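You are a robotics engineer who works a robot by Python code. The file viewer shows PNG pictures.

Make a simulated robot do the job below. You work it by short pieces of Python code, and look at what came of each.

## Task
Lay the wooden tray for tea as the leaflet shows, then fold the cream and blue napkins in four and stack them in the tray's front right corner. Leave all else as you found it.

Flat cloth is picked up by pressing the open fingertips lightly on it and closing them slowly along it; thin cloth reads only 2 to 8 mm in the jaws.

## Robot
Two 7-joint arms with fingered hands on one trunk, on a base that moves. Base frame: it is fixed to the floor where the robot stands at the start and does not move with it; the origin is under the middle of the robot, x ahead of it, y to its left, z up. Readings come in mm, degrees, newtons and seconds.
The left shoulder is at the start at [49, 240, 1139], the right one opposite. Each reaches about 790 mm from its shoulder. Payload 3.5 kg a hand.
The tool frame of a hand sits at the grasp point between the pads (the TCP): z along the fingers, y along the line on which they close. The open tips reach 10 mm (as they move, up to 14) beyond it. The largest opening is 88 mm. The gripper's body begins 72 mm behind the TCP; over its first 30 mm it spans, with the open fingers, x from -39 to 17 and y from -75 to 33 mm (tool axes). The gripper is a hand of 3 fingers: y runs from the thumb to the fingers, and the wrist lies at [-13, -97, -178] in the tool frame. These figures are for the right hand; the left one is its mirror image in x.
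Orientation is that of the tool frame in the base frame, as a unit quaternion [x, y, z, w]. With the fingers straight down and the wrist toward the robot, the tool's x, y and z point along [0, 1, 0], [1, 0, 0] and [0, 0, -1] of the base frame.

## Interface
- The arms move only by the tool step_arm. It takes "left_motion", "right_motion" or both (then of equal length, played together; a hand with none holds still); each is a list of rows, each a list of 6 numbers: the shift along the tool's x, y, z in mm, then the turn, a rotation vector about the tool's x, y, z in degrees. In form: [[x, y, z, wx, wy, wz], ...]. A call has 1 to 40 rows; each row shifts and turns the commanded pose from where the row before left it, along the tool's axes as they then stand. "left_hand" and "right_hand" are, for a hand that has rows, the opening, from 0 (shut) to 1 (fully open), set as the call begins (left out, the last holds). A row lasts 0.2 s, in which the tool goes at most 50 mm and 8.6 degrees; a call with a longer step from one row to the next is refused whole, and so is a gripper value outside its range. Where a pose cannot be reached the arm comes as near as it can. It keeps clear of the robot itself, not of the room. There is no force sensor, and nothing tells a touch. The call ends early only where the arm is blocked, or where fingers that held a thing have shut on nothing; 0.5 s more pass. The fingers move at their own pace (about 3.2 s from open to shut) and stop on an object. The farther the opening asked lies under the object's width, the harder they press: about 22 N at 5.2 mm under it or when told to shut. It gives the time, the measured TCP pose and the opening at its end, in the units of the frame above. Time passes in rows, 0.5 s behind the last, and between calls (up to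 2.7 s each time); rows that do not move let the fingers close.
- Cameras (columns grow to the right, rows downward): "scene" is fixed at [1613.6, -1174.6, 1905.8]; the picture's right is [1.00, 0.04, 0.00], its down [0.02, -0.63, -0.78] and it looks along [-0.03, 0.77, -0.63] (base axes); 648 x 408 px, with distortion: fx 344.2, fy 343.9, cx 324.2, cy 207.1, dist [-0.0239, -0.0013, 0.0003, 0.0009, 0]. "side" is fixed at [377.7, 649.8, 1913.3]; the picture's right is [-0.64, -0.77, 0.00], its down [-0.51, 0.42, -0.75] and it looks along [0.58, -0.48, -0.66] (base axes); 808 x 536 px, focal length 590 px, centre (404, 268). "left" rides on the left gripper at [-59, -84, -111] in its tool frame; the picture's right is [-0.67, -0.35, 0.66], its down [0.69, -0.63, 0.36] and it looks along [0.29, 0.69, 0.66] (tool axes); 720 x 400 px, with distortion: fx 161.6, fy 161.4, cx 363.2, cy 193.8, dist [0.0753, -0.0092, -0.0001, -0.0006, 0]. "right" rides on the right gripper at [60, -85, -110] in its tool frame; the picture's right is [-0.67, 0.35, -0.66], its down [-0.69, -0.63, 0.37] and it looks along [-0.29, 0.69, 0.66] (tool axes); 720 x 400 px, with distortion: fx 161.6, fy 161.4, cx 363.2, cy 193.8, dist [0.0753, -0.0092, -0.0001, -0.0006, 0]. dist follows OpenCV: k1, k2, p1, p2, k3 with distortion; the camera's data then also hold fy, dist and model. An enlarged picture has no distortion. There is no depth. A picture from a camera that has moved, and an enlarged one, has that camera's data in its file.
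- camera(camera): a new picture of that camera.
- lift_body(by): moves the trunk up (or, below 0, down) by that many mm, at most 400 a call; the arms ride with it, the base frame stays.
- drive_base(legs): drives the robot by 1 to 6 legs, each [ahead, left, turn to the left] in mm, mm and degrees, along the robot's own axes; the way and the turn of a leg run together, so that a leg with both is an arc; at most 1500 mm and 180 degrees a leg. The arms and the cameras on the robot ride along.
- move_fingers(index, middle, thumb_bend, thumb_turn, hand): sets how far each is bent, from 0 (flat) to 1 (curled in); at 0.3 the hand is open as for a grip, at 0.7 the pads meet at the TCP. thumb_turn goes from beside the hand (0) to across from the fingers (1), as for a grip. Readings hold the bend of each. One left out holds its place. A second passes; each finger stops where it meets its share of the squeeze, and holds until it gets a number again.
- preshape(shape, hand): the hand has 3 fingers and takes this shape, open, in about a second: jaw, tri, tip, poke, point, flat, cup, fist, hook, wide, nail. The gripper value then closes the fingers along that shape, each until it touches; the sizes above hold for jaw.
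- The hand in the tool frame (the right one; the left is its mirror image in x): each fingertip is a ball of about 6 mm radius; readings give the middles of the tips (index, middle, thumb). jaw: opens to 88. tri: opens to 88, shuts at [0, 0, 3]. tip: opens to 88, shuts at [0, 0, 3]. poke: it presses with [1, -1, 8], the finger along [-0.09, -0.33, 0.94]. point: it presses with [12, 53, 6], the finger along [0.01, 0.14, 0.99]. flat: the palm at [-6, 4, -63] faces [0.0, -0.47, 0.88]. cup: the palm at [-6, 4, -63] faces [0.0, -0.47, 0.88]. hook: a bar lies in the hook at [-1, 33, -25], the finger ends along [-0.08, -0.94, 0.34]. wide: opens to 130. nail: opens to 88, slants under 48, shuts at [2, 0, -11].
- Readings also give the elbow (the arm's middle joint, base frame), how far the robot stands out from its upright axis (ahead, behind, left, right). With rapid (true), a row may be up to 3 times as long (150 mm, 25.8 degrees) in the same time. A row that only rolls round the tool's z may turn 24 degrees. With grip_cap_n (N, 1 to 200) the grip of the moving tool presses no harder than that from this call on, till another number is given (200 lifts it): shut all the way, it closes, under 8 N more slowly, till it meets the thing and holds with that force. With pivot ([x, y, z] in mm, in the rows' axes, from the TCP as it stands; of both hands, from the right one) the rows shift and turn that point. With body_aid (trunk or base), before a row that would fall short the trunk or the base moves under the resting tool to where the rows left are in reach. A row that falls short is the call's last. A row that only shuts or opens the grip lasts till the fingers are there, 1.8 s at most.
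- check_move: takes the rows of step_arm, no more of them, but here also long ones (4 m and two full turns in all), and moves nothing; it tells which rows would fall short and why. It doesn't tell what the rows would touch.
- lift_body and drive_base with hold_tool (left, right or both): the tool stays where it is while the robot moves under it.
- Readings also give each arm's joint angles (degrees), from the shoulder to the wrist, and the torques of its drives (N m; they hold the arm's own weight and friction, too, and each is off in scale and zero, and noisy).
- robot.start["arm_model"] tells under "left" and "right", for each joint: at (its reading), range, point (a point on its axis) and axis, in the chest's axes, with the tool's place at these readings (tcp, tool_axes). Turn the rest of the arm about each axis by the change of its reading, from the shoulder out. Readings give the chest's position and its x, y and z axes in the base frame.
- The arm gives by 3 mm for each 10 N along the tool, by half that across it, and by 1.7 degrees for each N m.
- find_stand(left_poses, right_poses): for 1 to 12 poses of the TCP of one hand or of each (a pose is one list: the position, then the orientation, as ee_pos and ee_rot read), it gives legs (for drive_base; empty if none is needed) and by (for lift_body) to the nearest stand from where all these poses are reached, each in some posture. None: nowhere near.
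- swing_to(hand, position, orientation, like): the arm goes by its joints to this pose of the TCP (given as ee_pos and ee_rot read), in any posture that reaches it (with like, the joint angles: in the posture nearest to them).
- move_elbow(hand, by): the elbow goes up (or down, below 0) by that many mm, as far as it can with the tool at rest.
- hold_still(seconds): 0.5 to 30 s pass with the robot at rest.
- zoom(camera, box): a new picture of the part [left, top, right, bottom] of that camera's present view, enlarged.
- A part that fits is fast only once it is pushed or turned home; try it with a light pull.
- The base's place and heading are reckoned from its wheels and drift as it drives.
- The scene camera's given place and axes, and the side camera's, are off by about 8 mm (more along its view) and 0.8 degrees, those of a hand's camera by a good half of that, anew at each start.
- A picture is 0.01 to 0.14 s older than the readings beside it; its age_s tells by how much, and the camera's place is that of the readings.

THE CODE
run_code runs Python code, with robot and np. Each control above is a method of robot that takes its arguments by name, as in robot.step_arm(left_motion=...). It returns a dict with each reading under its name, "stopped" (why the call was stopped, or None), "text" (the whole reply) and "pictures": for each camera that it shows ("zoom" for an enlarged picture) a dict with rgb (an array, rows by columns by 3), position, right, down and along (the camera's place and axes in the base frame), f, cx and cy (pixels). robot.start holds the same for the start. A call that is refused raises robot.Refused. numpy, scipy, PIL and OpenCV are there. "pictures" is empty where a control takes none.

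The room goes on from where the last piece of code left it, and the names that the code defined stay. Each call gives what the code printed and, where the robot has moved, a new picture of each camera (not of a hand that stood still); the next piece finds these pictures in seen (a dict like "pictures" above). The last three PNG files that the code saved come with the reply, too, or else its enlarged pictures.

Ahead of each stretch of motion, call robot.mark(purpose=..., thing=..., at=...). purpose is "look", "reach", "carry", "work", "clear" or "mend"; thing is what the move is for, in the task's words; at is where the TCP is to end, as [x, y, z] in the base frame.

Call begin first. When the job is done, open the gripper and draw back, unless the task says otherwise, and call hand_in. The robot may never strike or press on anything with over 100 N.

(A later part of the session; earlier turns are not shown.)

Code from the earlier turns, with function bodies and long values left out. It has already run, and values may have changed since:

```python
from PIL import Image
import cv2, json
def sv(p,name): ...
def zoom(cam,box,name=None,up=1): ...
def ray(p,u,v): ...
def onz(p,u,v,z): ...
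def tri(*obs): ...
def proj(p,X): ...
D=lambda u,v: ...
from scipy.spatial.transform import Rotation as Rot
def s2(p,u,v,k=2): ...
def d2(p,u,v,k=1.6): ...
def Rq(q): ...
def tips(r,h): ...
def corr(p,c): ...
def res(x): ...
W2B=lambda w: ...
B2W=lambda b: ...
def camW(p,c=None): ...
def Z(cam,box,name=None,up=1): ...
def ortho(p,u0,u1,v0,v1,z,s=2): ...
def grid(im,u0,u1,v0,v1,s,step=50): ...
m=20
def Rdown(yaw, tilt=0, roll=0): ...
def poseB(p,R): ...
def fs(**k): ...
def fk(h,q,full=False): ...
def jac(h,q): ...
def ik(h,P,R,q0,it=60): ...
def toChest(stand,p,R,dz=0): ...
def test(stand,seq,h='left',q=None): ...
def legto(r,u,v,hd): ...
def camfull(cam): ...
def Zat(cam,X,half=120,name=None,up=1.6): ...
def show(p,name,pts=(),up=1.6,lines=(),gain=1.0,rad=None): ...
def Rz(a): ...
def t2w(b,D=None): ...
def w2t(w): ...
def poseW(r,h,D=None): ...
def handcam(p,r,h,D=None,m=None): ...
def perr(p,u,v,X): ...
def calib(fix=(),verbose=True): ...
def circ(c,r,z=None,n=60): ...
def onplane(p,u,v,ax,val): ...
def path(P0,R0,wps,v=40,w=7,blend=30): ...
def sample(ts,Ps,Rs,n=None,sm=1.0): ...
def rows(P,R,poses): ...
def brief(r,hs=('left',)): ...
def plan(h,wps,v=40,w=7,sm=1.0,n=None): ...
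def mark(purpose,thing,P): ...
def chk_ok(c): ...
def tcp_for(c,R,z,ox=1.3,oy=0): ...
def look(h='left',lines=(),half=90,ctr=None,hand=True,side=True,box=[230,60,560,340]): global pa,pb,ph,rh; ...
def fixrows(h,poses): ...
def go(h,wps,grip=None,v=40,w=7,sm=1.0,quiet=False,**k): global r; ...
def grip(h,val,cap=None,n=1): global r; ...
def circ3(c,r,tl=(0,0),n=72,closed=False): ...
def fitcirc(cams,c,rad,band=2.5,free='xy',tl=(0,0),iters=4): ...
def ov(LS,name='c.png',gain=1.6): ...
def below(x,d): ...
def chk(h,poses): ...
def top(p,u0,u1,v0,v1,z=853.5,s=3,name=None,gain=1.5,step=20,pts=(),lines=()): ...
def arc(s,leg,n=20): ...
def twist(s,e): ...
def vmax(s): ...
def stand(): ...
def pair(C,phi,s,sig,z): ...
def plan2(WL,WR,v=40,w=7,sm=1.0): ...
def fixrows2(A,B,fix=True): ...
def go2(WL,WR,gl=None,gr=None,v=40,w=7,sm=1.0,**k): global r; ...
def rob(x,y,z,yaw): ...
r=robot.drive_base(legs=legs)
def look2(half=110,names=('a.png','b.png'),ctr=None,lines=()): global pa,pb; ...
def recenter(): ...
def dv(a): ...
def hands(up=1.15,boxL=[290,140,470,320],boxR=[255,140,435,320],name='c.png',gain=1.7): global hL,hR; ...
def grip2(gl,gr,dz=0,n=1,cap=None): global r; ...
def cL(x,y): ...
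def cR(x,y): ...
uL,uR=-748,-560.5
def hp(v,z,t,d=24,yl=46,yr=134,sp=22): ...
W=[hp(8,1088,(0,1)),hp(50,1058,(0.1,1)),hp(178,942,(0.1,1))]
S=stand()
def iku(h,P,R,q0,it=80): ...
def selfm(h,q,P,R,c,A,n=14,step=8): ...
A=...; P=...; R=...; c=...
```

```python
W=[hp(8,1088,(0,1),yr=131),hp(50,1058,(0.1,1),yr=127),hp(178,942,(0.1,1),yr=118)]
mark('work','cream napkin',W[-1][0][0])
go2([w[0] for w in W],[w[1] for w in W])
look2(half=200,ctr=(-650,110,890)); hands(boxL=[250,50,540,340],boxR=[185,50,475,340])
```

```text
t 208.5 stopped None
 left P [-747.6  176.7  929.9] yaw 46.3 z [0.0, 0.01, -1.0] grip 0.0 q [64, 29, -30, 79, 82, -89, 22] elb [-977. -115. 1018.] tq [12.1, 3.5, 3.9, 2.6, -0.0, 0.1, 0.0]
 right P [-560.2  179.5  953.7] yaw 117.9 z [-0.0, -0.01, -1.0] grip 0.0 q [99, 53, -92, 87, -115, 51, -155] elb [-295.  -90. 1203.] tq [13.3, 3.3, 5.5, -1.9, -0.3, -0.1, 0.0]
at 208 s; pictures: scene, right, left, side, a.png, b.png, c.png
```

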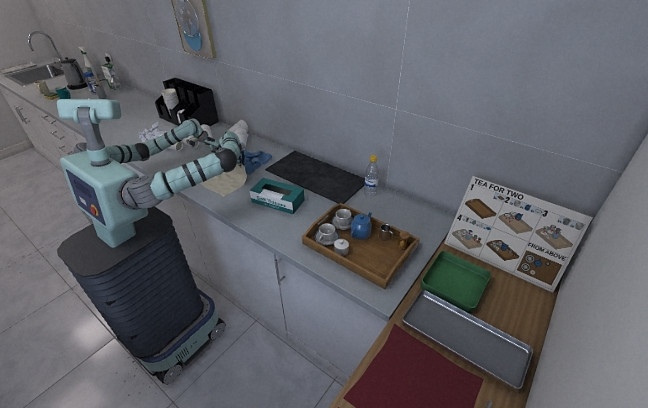

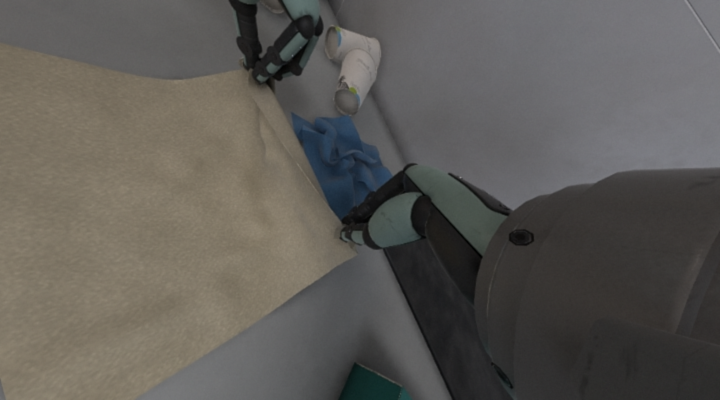

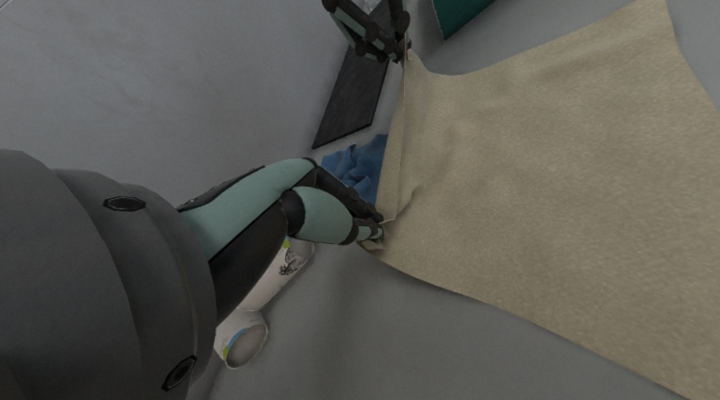

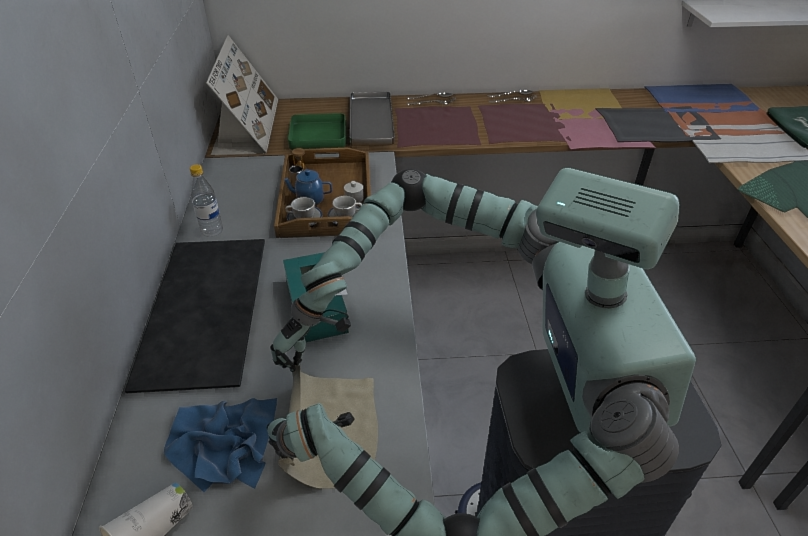

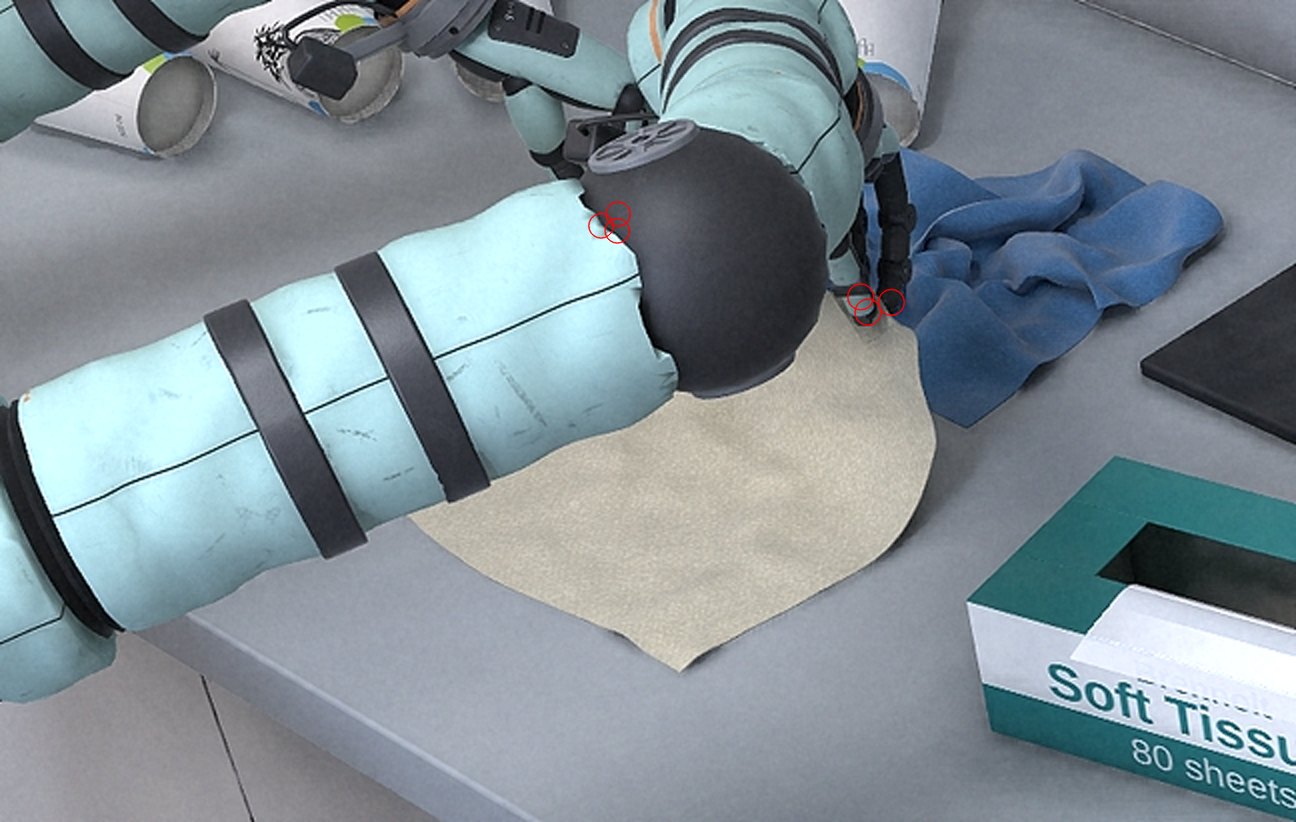

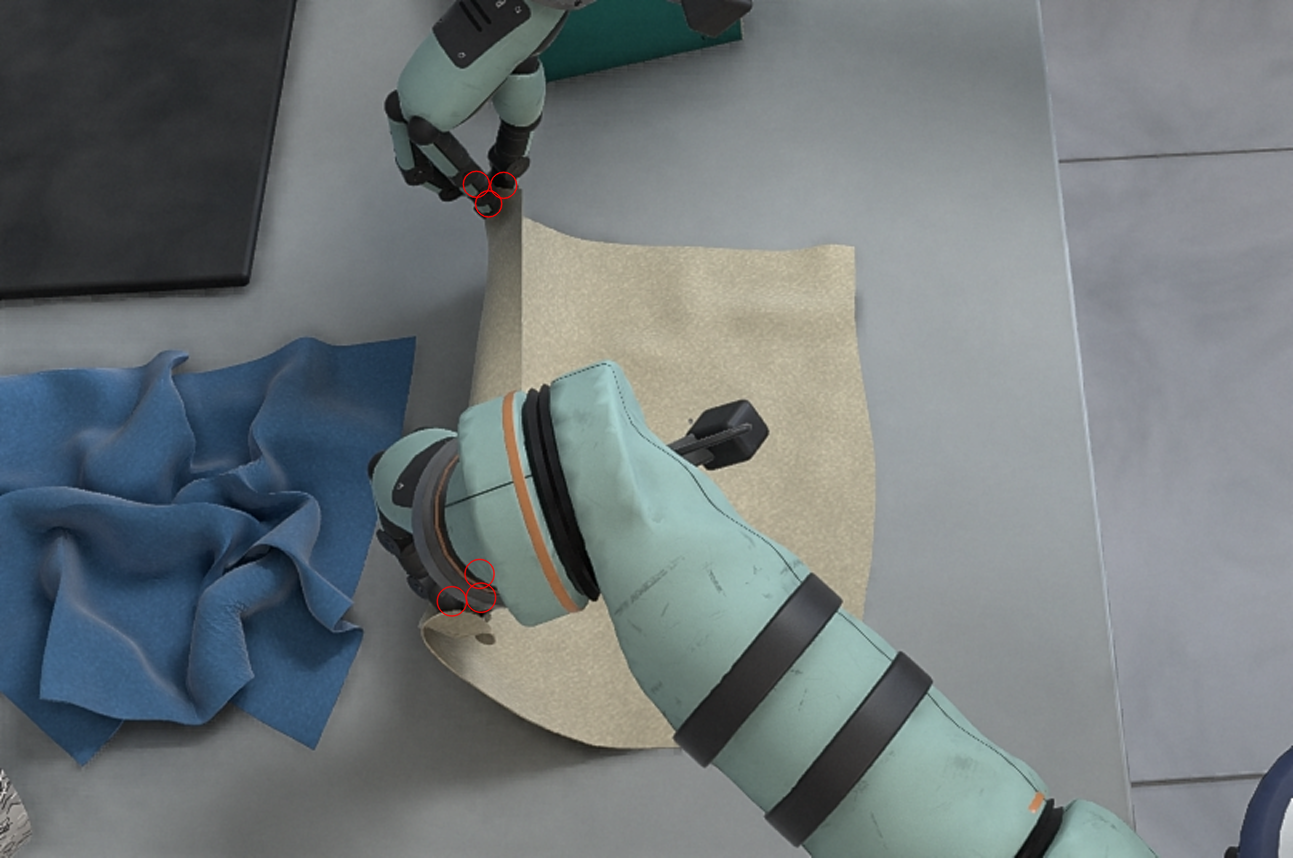

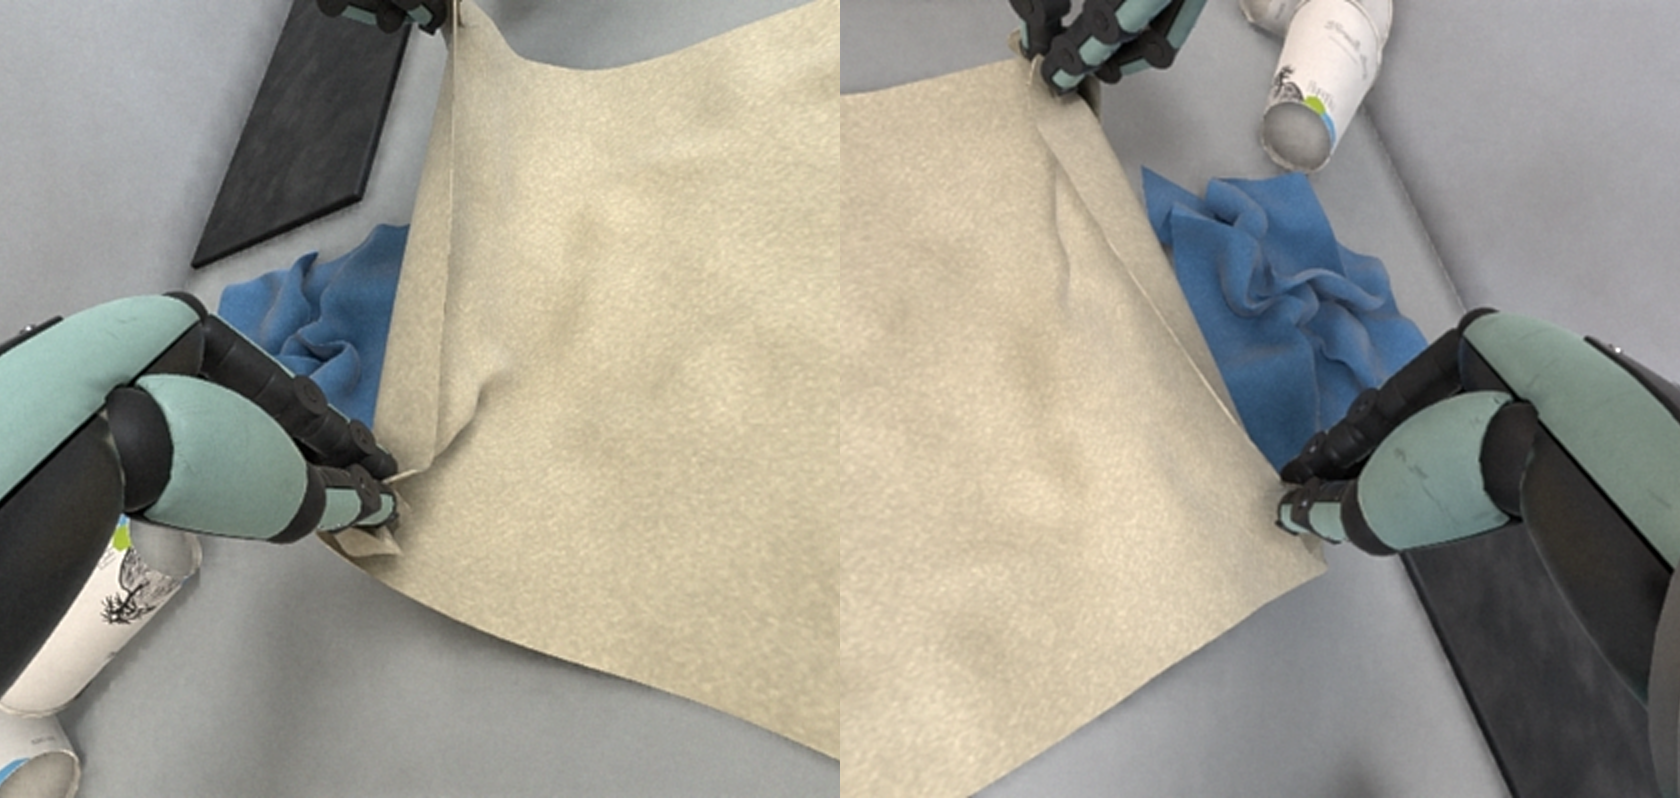

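```python
print('BR',tri(s2(pa,681,671),d2(pb,854,246)))
for x,y in [(854,246),(855,320),(868,400),(875,470),(870,560),(863,620),(750,251),(620,243),(680,748),(600,746)]: print((x,y),onz(pb,x/1.6,y/1.6,854).round(1))
fL=handcam(zoom('left',[360,0,720,400]),r,'left'); fR=handcam(zoom('right',[0,0,360,400]),r,'right')
a=top(fL,-830,-490,0,240,854,2.5,gain=1.7); b=top(fR,-830,-490,0,240,854,2.5,gain=1.7)
Image.fromarray(np.hstack([a,b])).save('a.png')
```

```text
BR (array([-525.1,   14.2,  853.2]), [0.1, 0.1])
(854, 246) [-525.6   14.2  854. ]
(855, 320) [-570.2   15.2  854. ]
(868, 400) [-616.3   10.5  854. ]
(875, 470) [-654.6    8.7  854. ]
(870, 560) [-700.8   12.7  854. ]
(863, 620) [-730.1   16.8  854. ]
(750, 251) [-525.1   65.5  854. ]
(620, 243) [-515.7  129.6  854. ]
(680, 748) [-784.2   95.5  854. ]
(600, 746) [-780.9  129.   854. ]
at 208 s; pictures: a.png
```

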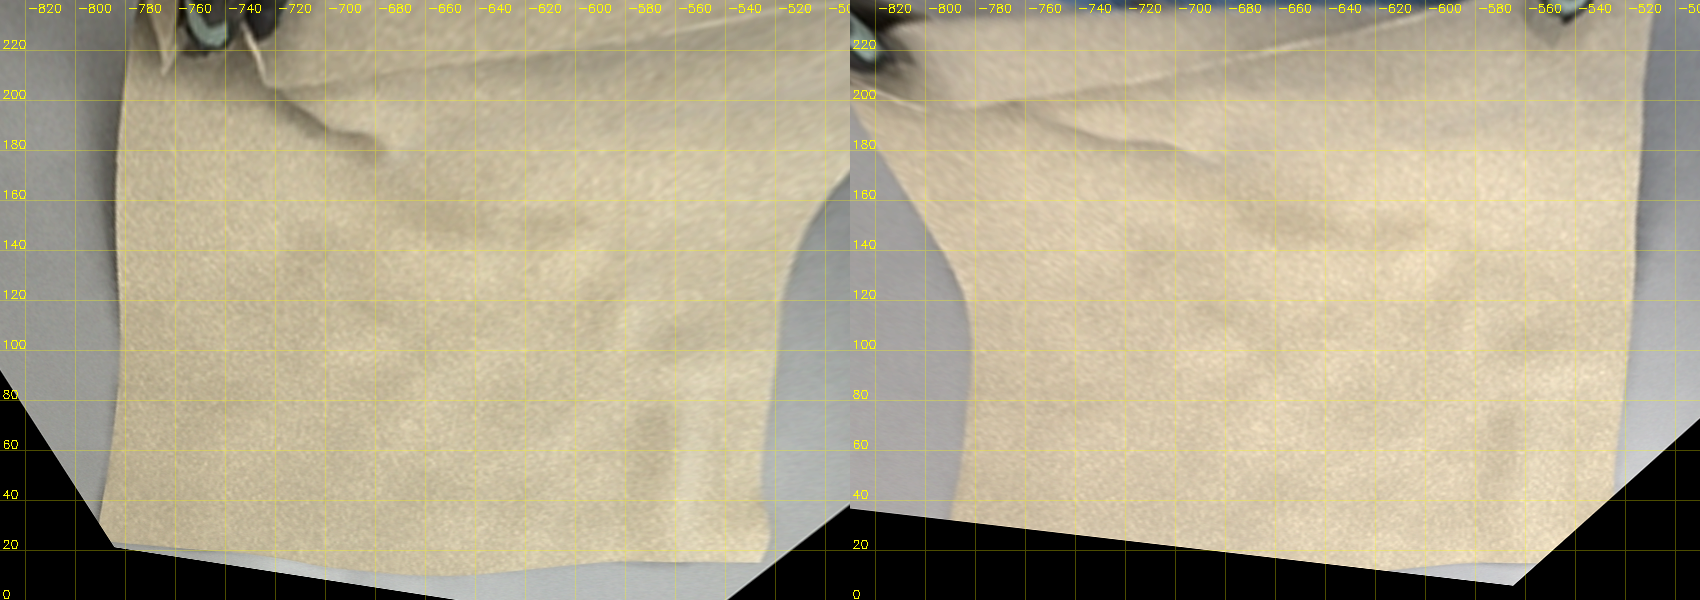

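```python
mark('work','cream napkin',(-755,88,884))
go2([((-751,135,920),Rdown(45),18),((-755,88,884),Rdown(44),14)],[((-564,118,938),Rdown(127),18),((-569,56,886),Rdown(136),14)])
look2(half=160,ctr=(-655,80,870))
def tops(u0,u1,v0,v1,z,s=2.5,name='c.png',**k):
    global fL,fR
    fL=handcam(zoom('left',[280,0,720,400]),r,'left'); fR=handcam(zoom('right',[0,0,440,400]),r,'right')
    Image.fromarray(np.hstack([top(fL,u0,u1,v0,v1,z,s,gain=1.7,**k),top(fR,u0,u1,v0,v1,z,s,gain=1.7,**k)])).save(name)
hands(boxL=[250,50,540,340],boxR=[185,50,475,340])
```

```text
t 211.3 stopped None
 left P [-754.9   88.   884.5] yaw 44.0 z [0.0, 0.0, -1.0] grip 0.0 q [49, 34, -30, 102, 79, -91, 30] elb [-1022.  -168.   967.] tq [9.9, 3.6, 4.1, 2.6, -0.2, -0.0, 0.0]
 right P [-569.6   56.   886.1] yaw 135.9 z [-0.0, 0.01, -1.0] grip 0.0 q [92, 61, -95, 113, -132, 42, -146] elb [-249. -113. 1178.] tq [10.9, 3.3, 5.4, -0.7, -0.1, -0.0, -0.0]
at 211 s; pictures: scene, right, left, side, a.png, b.png, c.png
```

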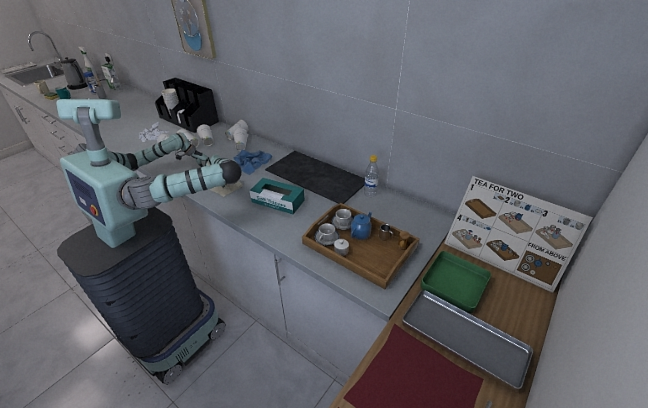

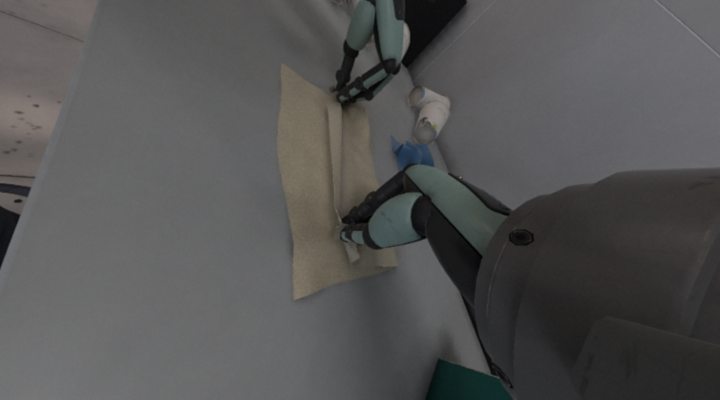

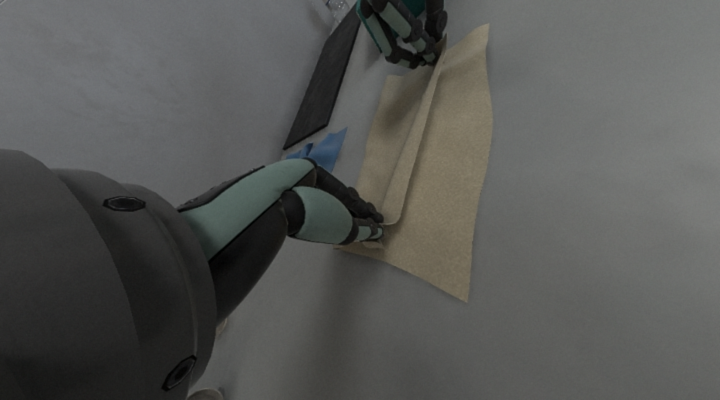

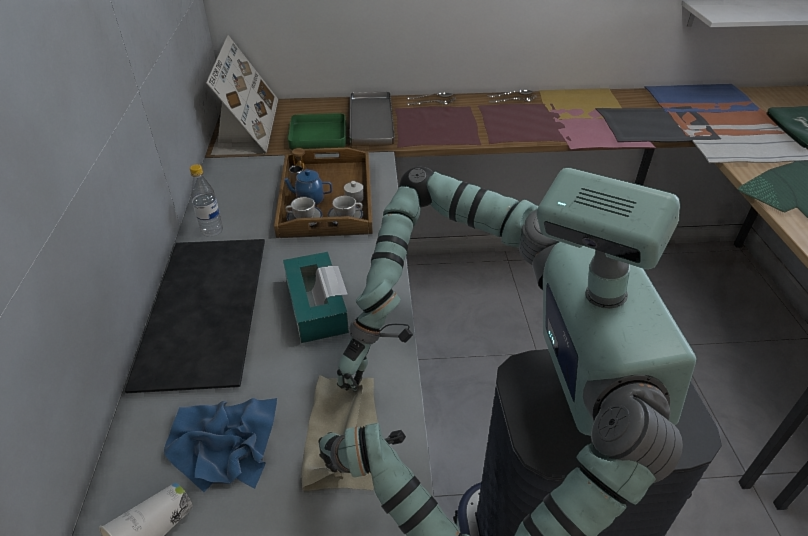

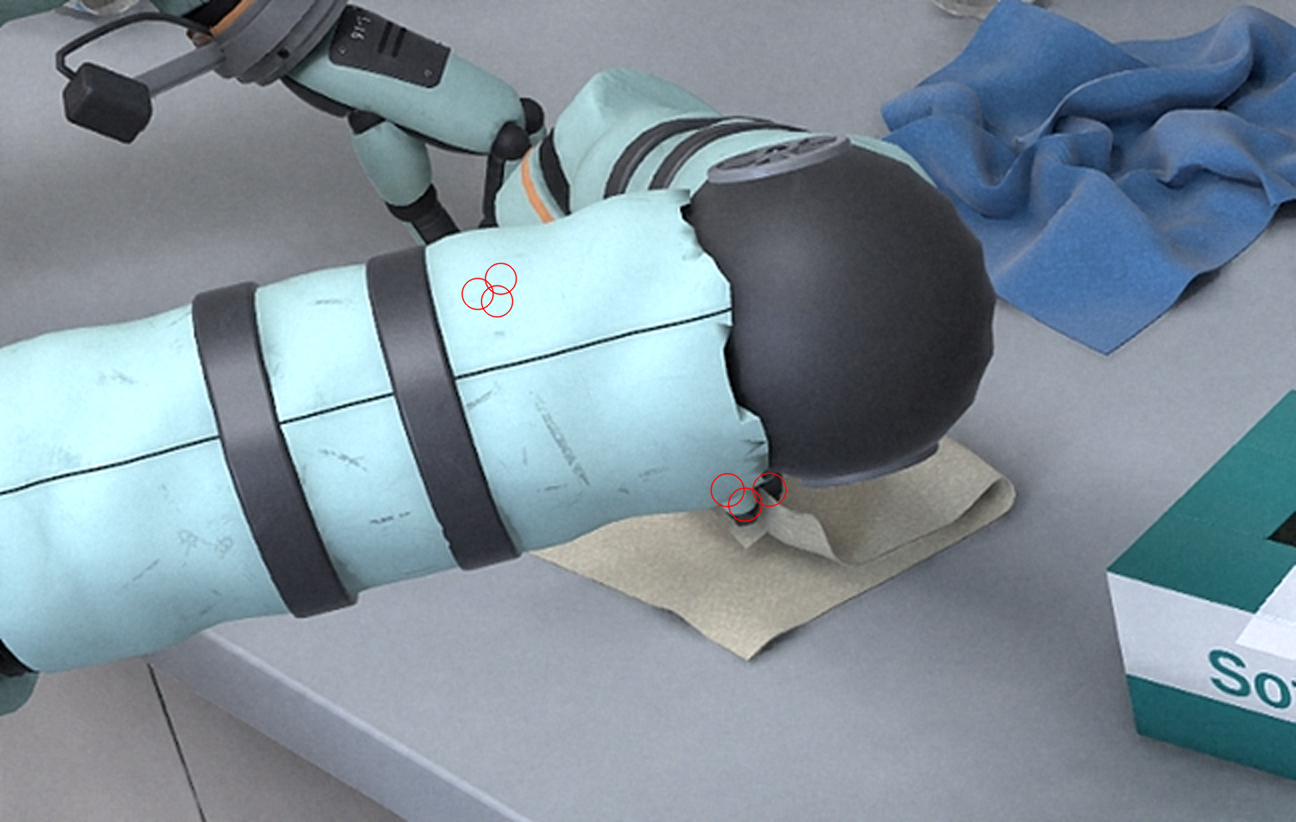

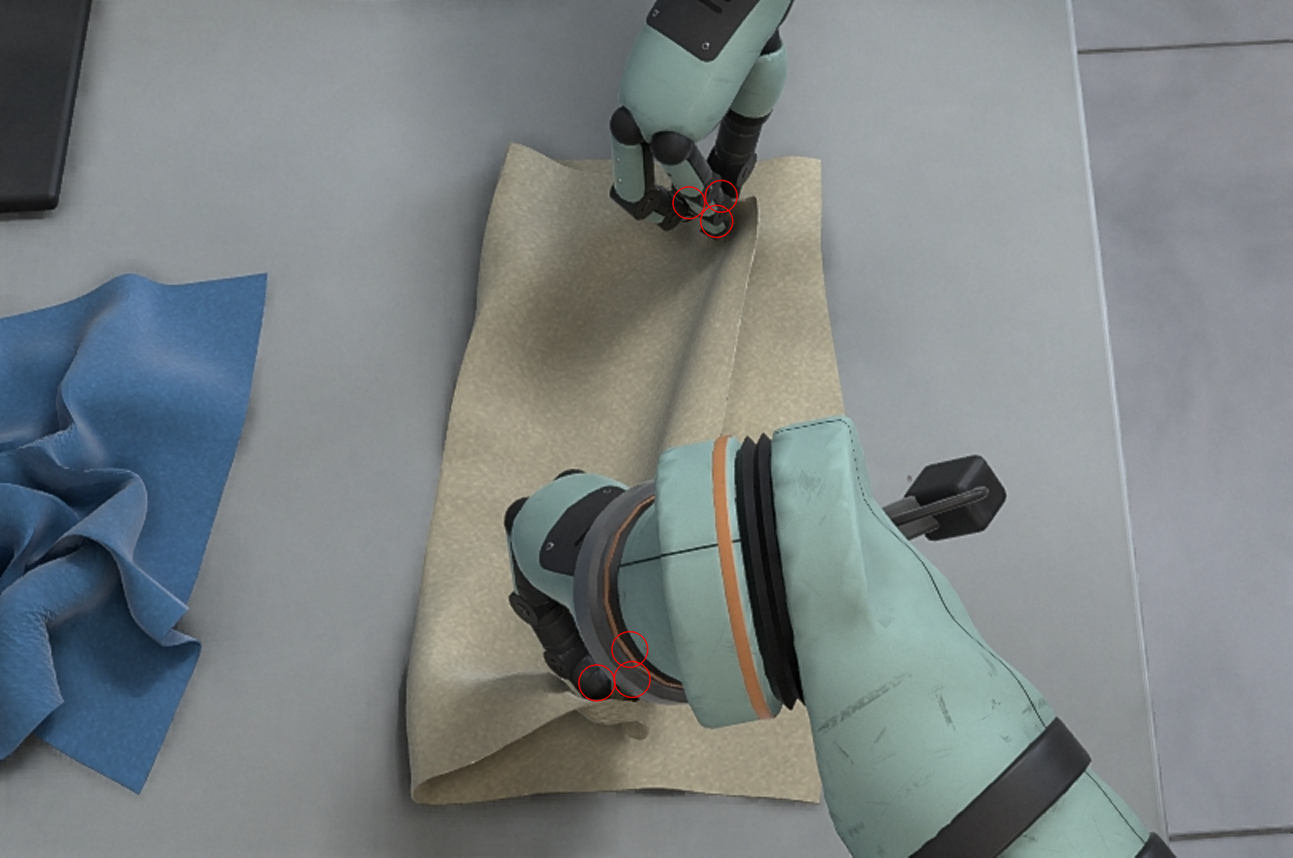

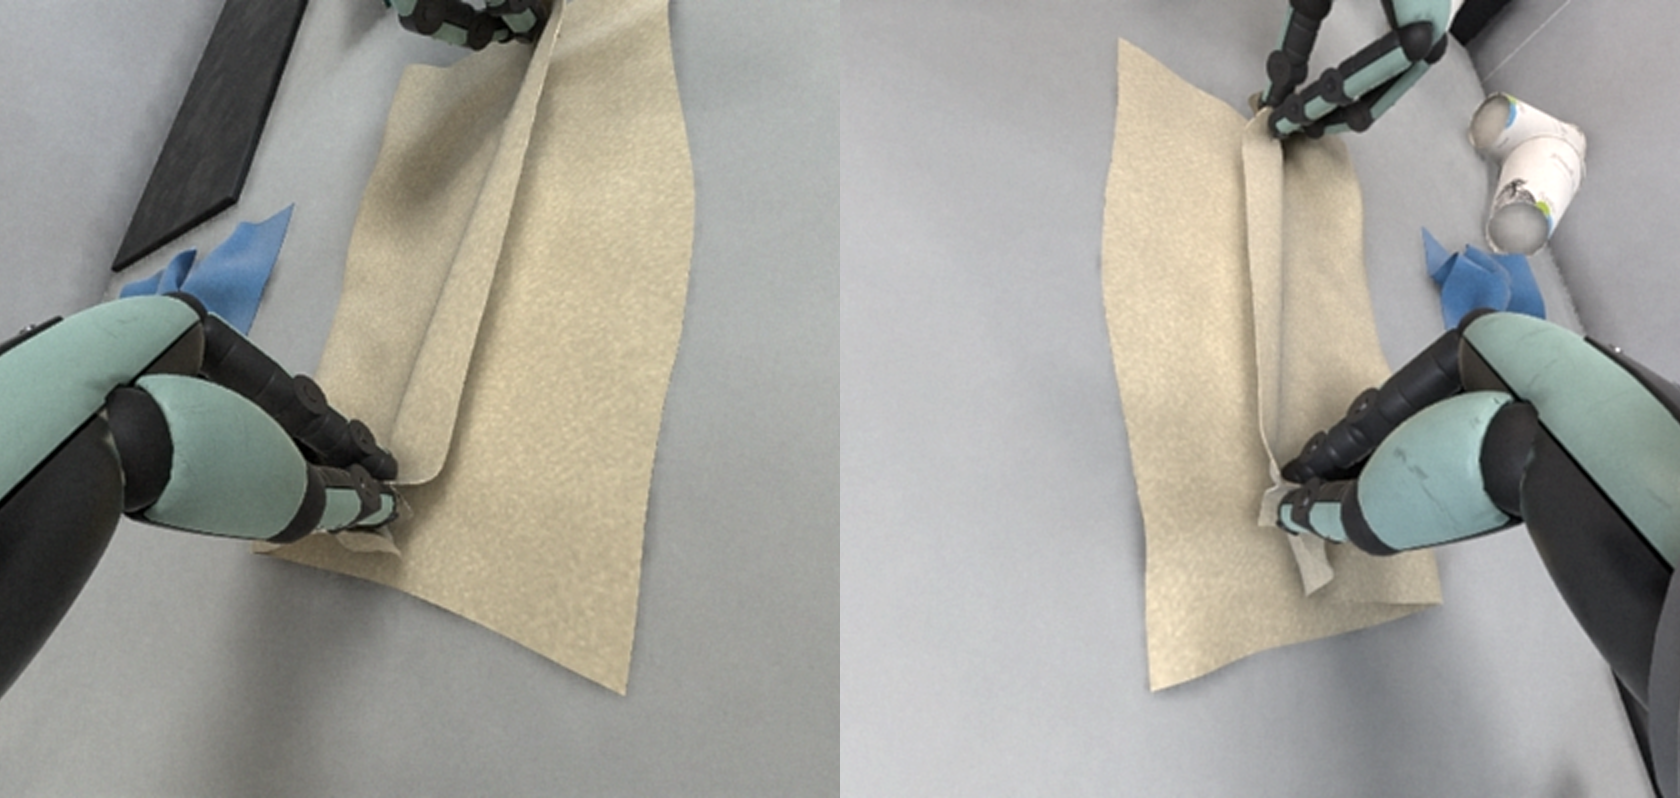

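```python
print('BL',tri(cL(626,695),cR(1119,38),d2(pb,819,803)))
print('BR',tri(cR(1152,691),s2(pa,749,660),d2(pb,820,158)))
print('foldR',tri(cR(1441,600),s2(pa,1013,490),d2(pb,511,146),cL(406,66)))
print('foldL',tri(cL(254,550),d2(pb,412,795)))
for x,y in [(480,270),(455,400),(435,520),(415,630),(407,700)]: print('fold',onz(pb,x/1.6,y/1.6,862).round(1))
print('edgeL',tri(cL(440,476),cR(1243,135)))
print('tipL',tri(cL(401,553),d2(pb,645,737)))
print('tipR',tri(cR(1262,523),s2(pa,746,548)))
print('sideR',tri(cR(1308,595),s2(pa,836,561)))
for x,y in [(756,220),(740,320),(724,430)]: print('edge',onz(pb,x/1.6,y/1.6,886).round(1))
pz=Zat('scene',(-545,80,870),60); show(pz,'a.png',up=2,gain=1.5)
pz2=Zat('side',(-760,80,870),70); show(pz2,'b.png',up=1.6,gain=1.5)
```

```text
BL (array([-792. ,   23. ,  852.4]), [0.6, 0.4, 0.3])
BR (array([-524.7,   14.1,  853.2]), [0.2, 0.2, 0.1])
foldR (array([-518. ,  134.5,  863.8]), [2.4, 2.6, 0.7, 1.8])
foldL (array([-784. ,  157.6,  862.5]), [1.5, 1.5])
fold [-575.3  143.6  862. ]
fold [-632.4  150.2  862. ]
fold [-681.9  154.8  862. ]
fold [-724.7  159.4  862. ]
fold [-750.8  160.6  862. ]
edgeL (array([-746.5,   71.6,  868.5]), [0.0, 0.0])
tipL (array([-772.2,   80.5,  867.9]), [1.1, 1.1])
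tipR (array([-563.8,   49. ,  865.5]), [0.7, 0.7])
sideR (array([-537.4,   67.1,  860.2]), [0.4, 0.4])
edge [-577.7   38.6  886. ]
edge [-622.    45.2  886. ]
edge [-668.2   51.5  886. ]
at 211 s; pictures: a.png, b.png
```

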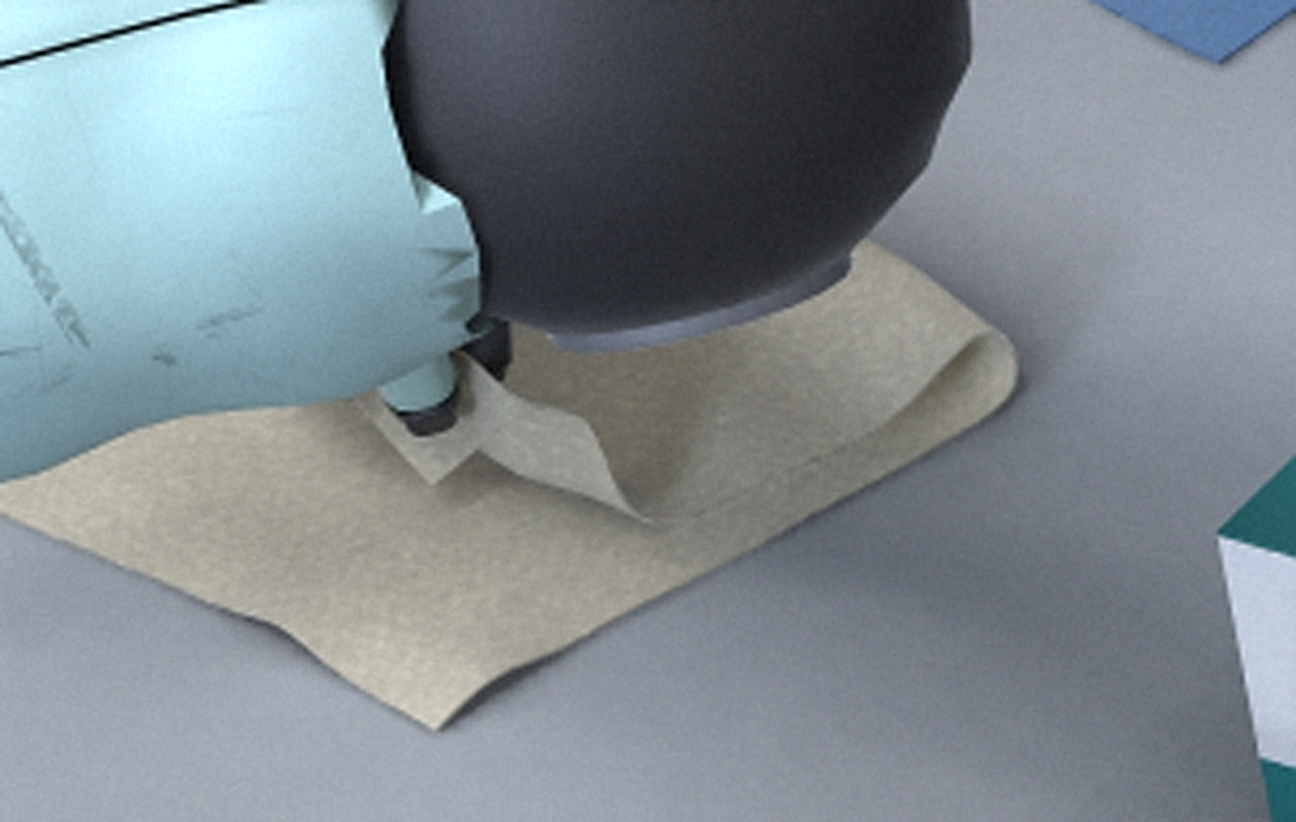

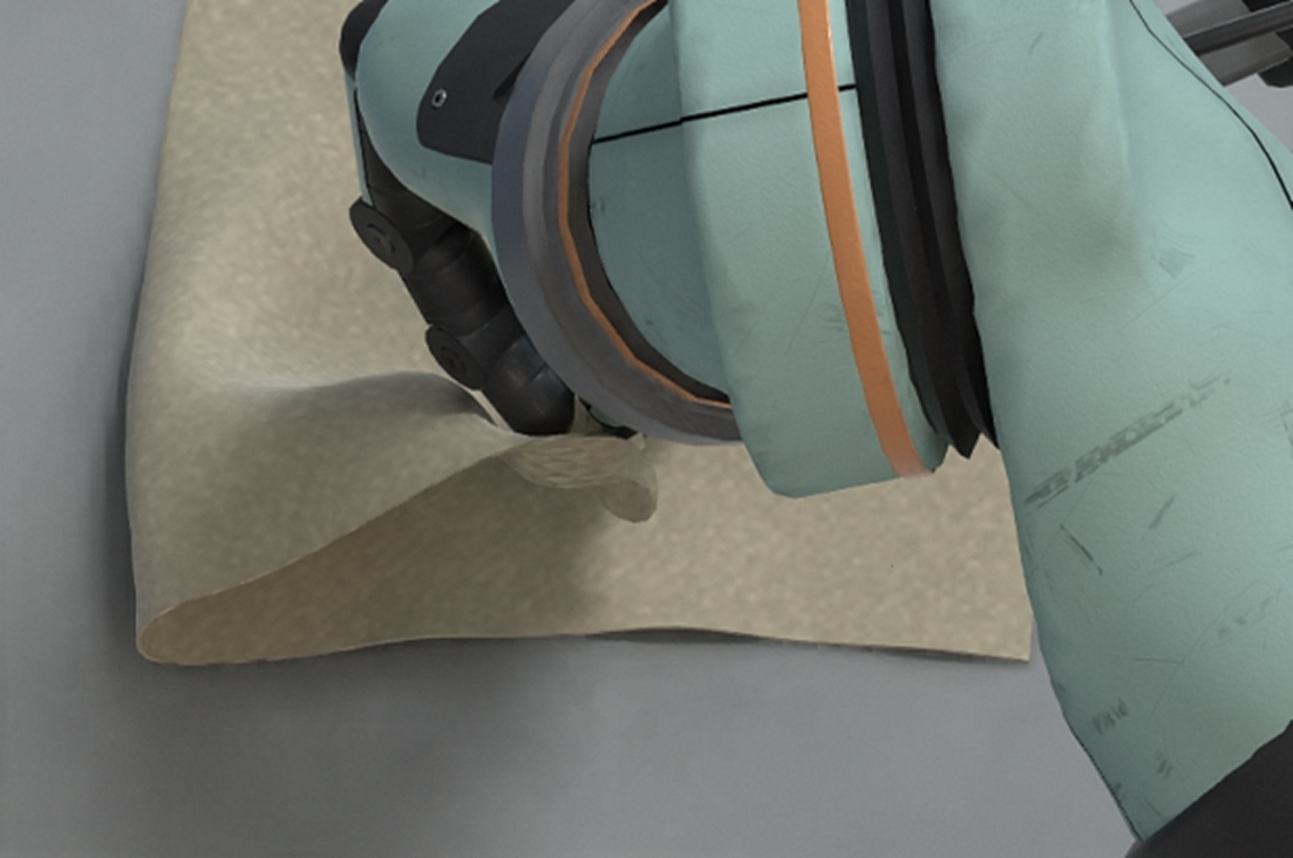

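```python
from scipy import ndimage as ndi
def hmap(ps,u0,u1,v0,v1,zs,s=2,win=5):
    sc=[]
    for z in zs:
        ims=[]
        for p in ps:
            g=ortho(p,u0,u1,v0,v1,z,s).astype(np.float32).mean(2)
            g=ndi.gaussian_filter(g,0.6*s)-ndi.gaussian_filter(g,2.0*s); ims.append(g)
        tot=0;n=0
        for i in range(len(ims)):
            for j in range(i):
                a,b=ims[i],ims[j]; G=lambda x: ndi.gaussian_filter(x,win*s/2)
                tot=tot+G(a*b)/np.sqrt(G(a*a)*G(b*b)+1e-4); n+=1
        sc.append(tot/n)
    sc=np.array(sc); return np.array(zs)[sc.argmax(0)],sc.max(0),sc
zL=handcam(zoom('left',[340,60,500,260]),r,'left'); zR=handcam(zoom('right',[250,70,410,270]),r,'right')
zs=np.arange(850,896,0.7)
Hh,Sc,vol=hmap([zL,zR],-760,-560,0,170,zs,2,7)
import matplotlib; matplotlib.use('Agg'); import matplotlib.pyplot as plt
fig,ax=plt.subplots(2,2,figsize=(14,9))
m=ax[0,0].imshow(np.where(Sc>0.3,Hh,np.nan),extent=[-760,-560,0,170],cmap='turbo'); plt.colorbar(m)
for a,u in zip([ax[0,1],ax[1,0],ax[1,1]],[-700,-660,-620]):
    j=int((u+760)*2); a.imshow(vol[::-1,::-1,j-16:j+16].mean(2),extent=[0,170,zs[0],zs[-1]],vmin=0,vmax=0.6); a.set_title(str(u))
plt.tight_layout(); plt.savefig('a.png'); plt.close()
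```

```text
Traceback (most recent call last):
  File "code85", line 19, in <module>
    import matplotlib; matplotlib.use('Agg'); import matplotlib.pyplot as plt
    ^^^^^^^^^^^^^^^^^
ModuleNotFoundError: No module named 'matplotlib'
at 211 s; pictures: 339_zoom.png, 340_zoom.png
```

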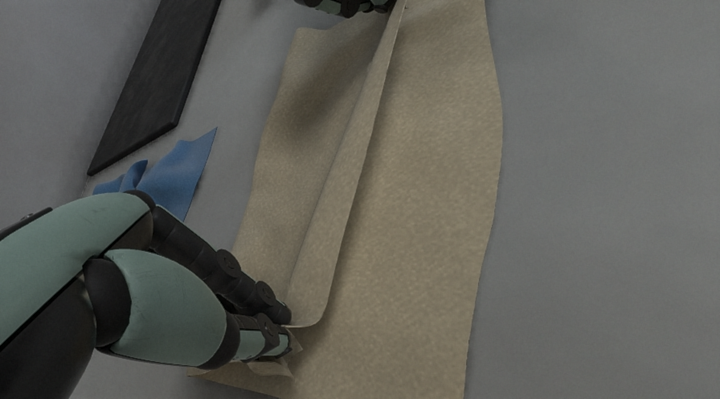

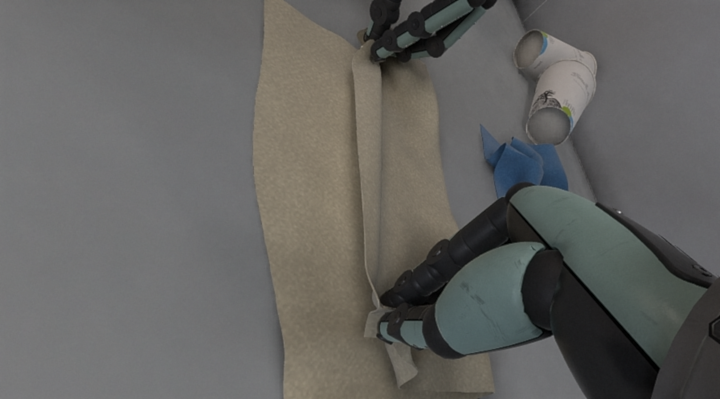

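```python
def secs(vol,zs,u0,v0,v1,us,s=2,k=4,hw=8):
    out=[]
    for u in us:
        j=int((u-u0)*s); a=vol[::-1,::-1,max(j-hw*s,0):j+hw*s].mean(2)
        im=cv2.applyColorMap(np.clip(a/0.6*255,0,255).astype(np.uint8),cv2.COLORMAP_INFERNO)[...,::-1]
        im=cv2.resize(im,(int((v1-v0)*k),int((zs[-1]-zs[0])*k)),interpolation=cv2.INTER_CUBIC).copy()
        for v in range(int(v0),int(v1),20): cv2.line(im,(int((v-v0)*k),0),(int((v-v0)*k),im.shape[0]),(0,160,160),1); cv2.putText(im,str(v),(int((v-v0)*k)+2,10),0,0.35,(255,255,255))
        for z in range(860,int(zs[-1]),10): y=int((zs[-1]-z)*k); cv2.line(im,(0,y),(im.shape[1],y),(0,160,160),1)
        cv2.putText(im,'u=%d'%u,(2,28),0,0.5,(255,255,255)); out.append(im)
    return np.vstack(out)
Image.fromarray(secs(vol,zs,-760,0,170,[-720,-690,-660,-630,-600],k=5)).save('a.png')
```

```text
at 211 s; pictures: a.png
```

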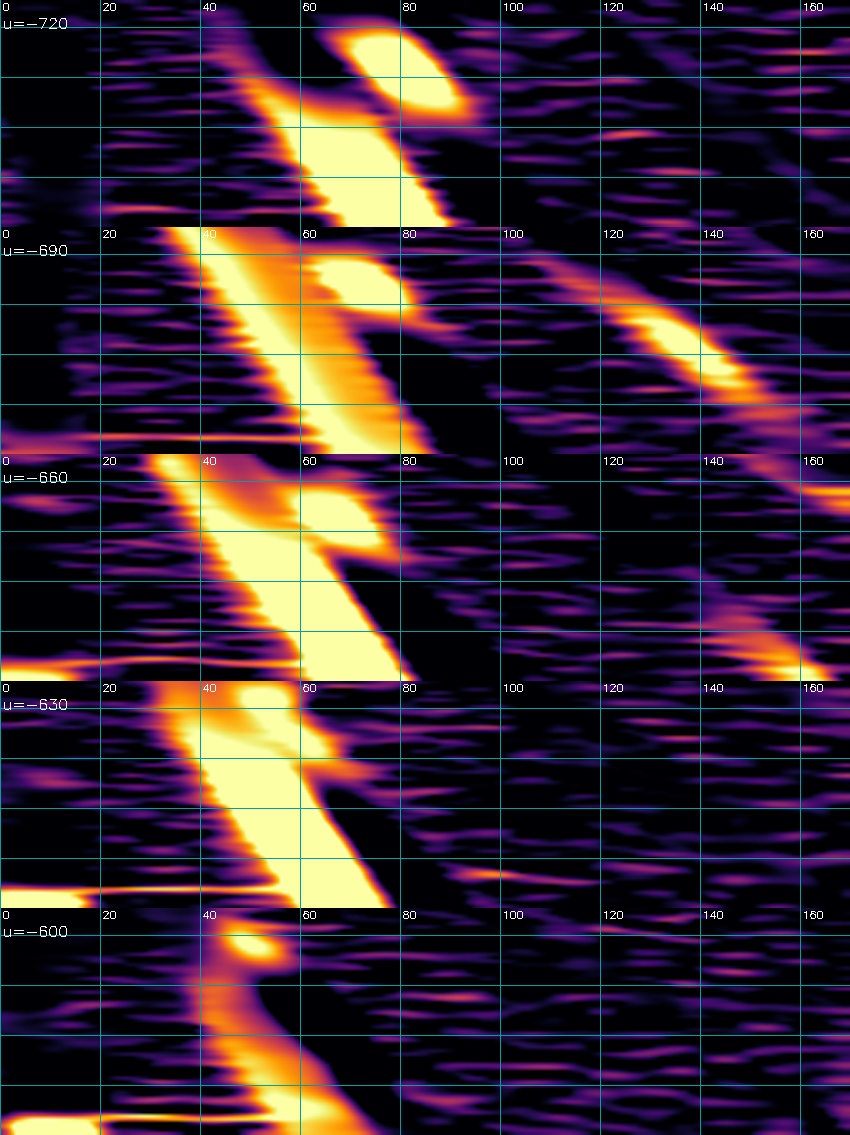

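```python
mark('work','cream napkin',(-757,61,864.5))
go2([((-756.5,64,874),Rdown(44),10),((-757,61,864.5),Rdown(44),6)],[((-569,39,874),Rdown(138),10),((-569,37,864.5),Rdown(138),6)])
look2(half=160,ctr=(-655,80,870))
hands(boxL=[250,50,540,340],boxR=[185,50,475,340])
```

```text
t 212.9 stopped None
 left P [-756.4   61.   866.7] yaw 44.0 z [-0.01, -0.0, -1.0] grip 0.0 q [45, 36, -32, 107, 76, -90, 32] elb [-1031.  -187.   954.] tq [7.2, 4.1, 2.7, 1.5, -0.0, -0.4, -0.0]
 right P [-569.7   36.4  864.5] yaw 138.2 z [0.0, 0.0, -1.0] grip 0.0 q [88, 61, -95, 115, -136, 41, -144] elb [-245. -115. 1164.] tq [10.2, 3.4, 4.8, 0.6, 0.0, 0.2, -0.0]
at 213 s; pictures: scene, right, left, side, a.png, b.png, c.png
```

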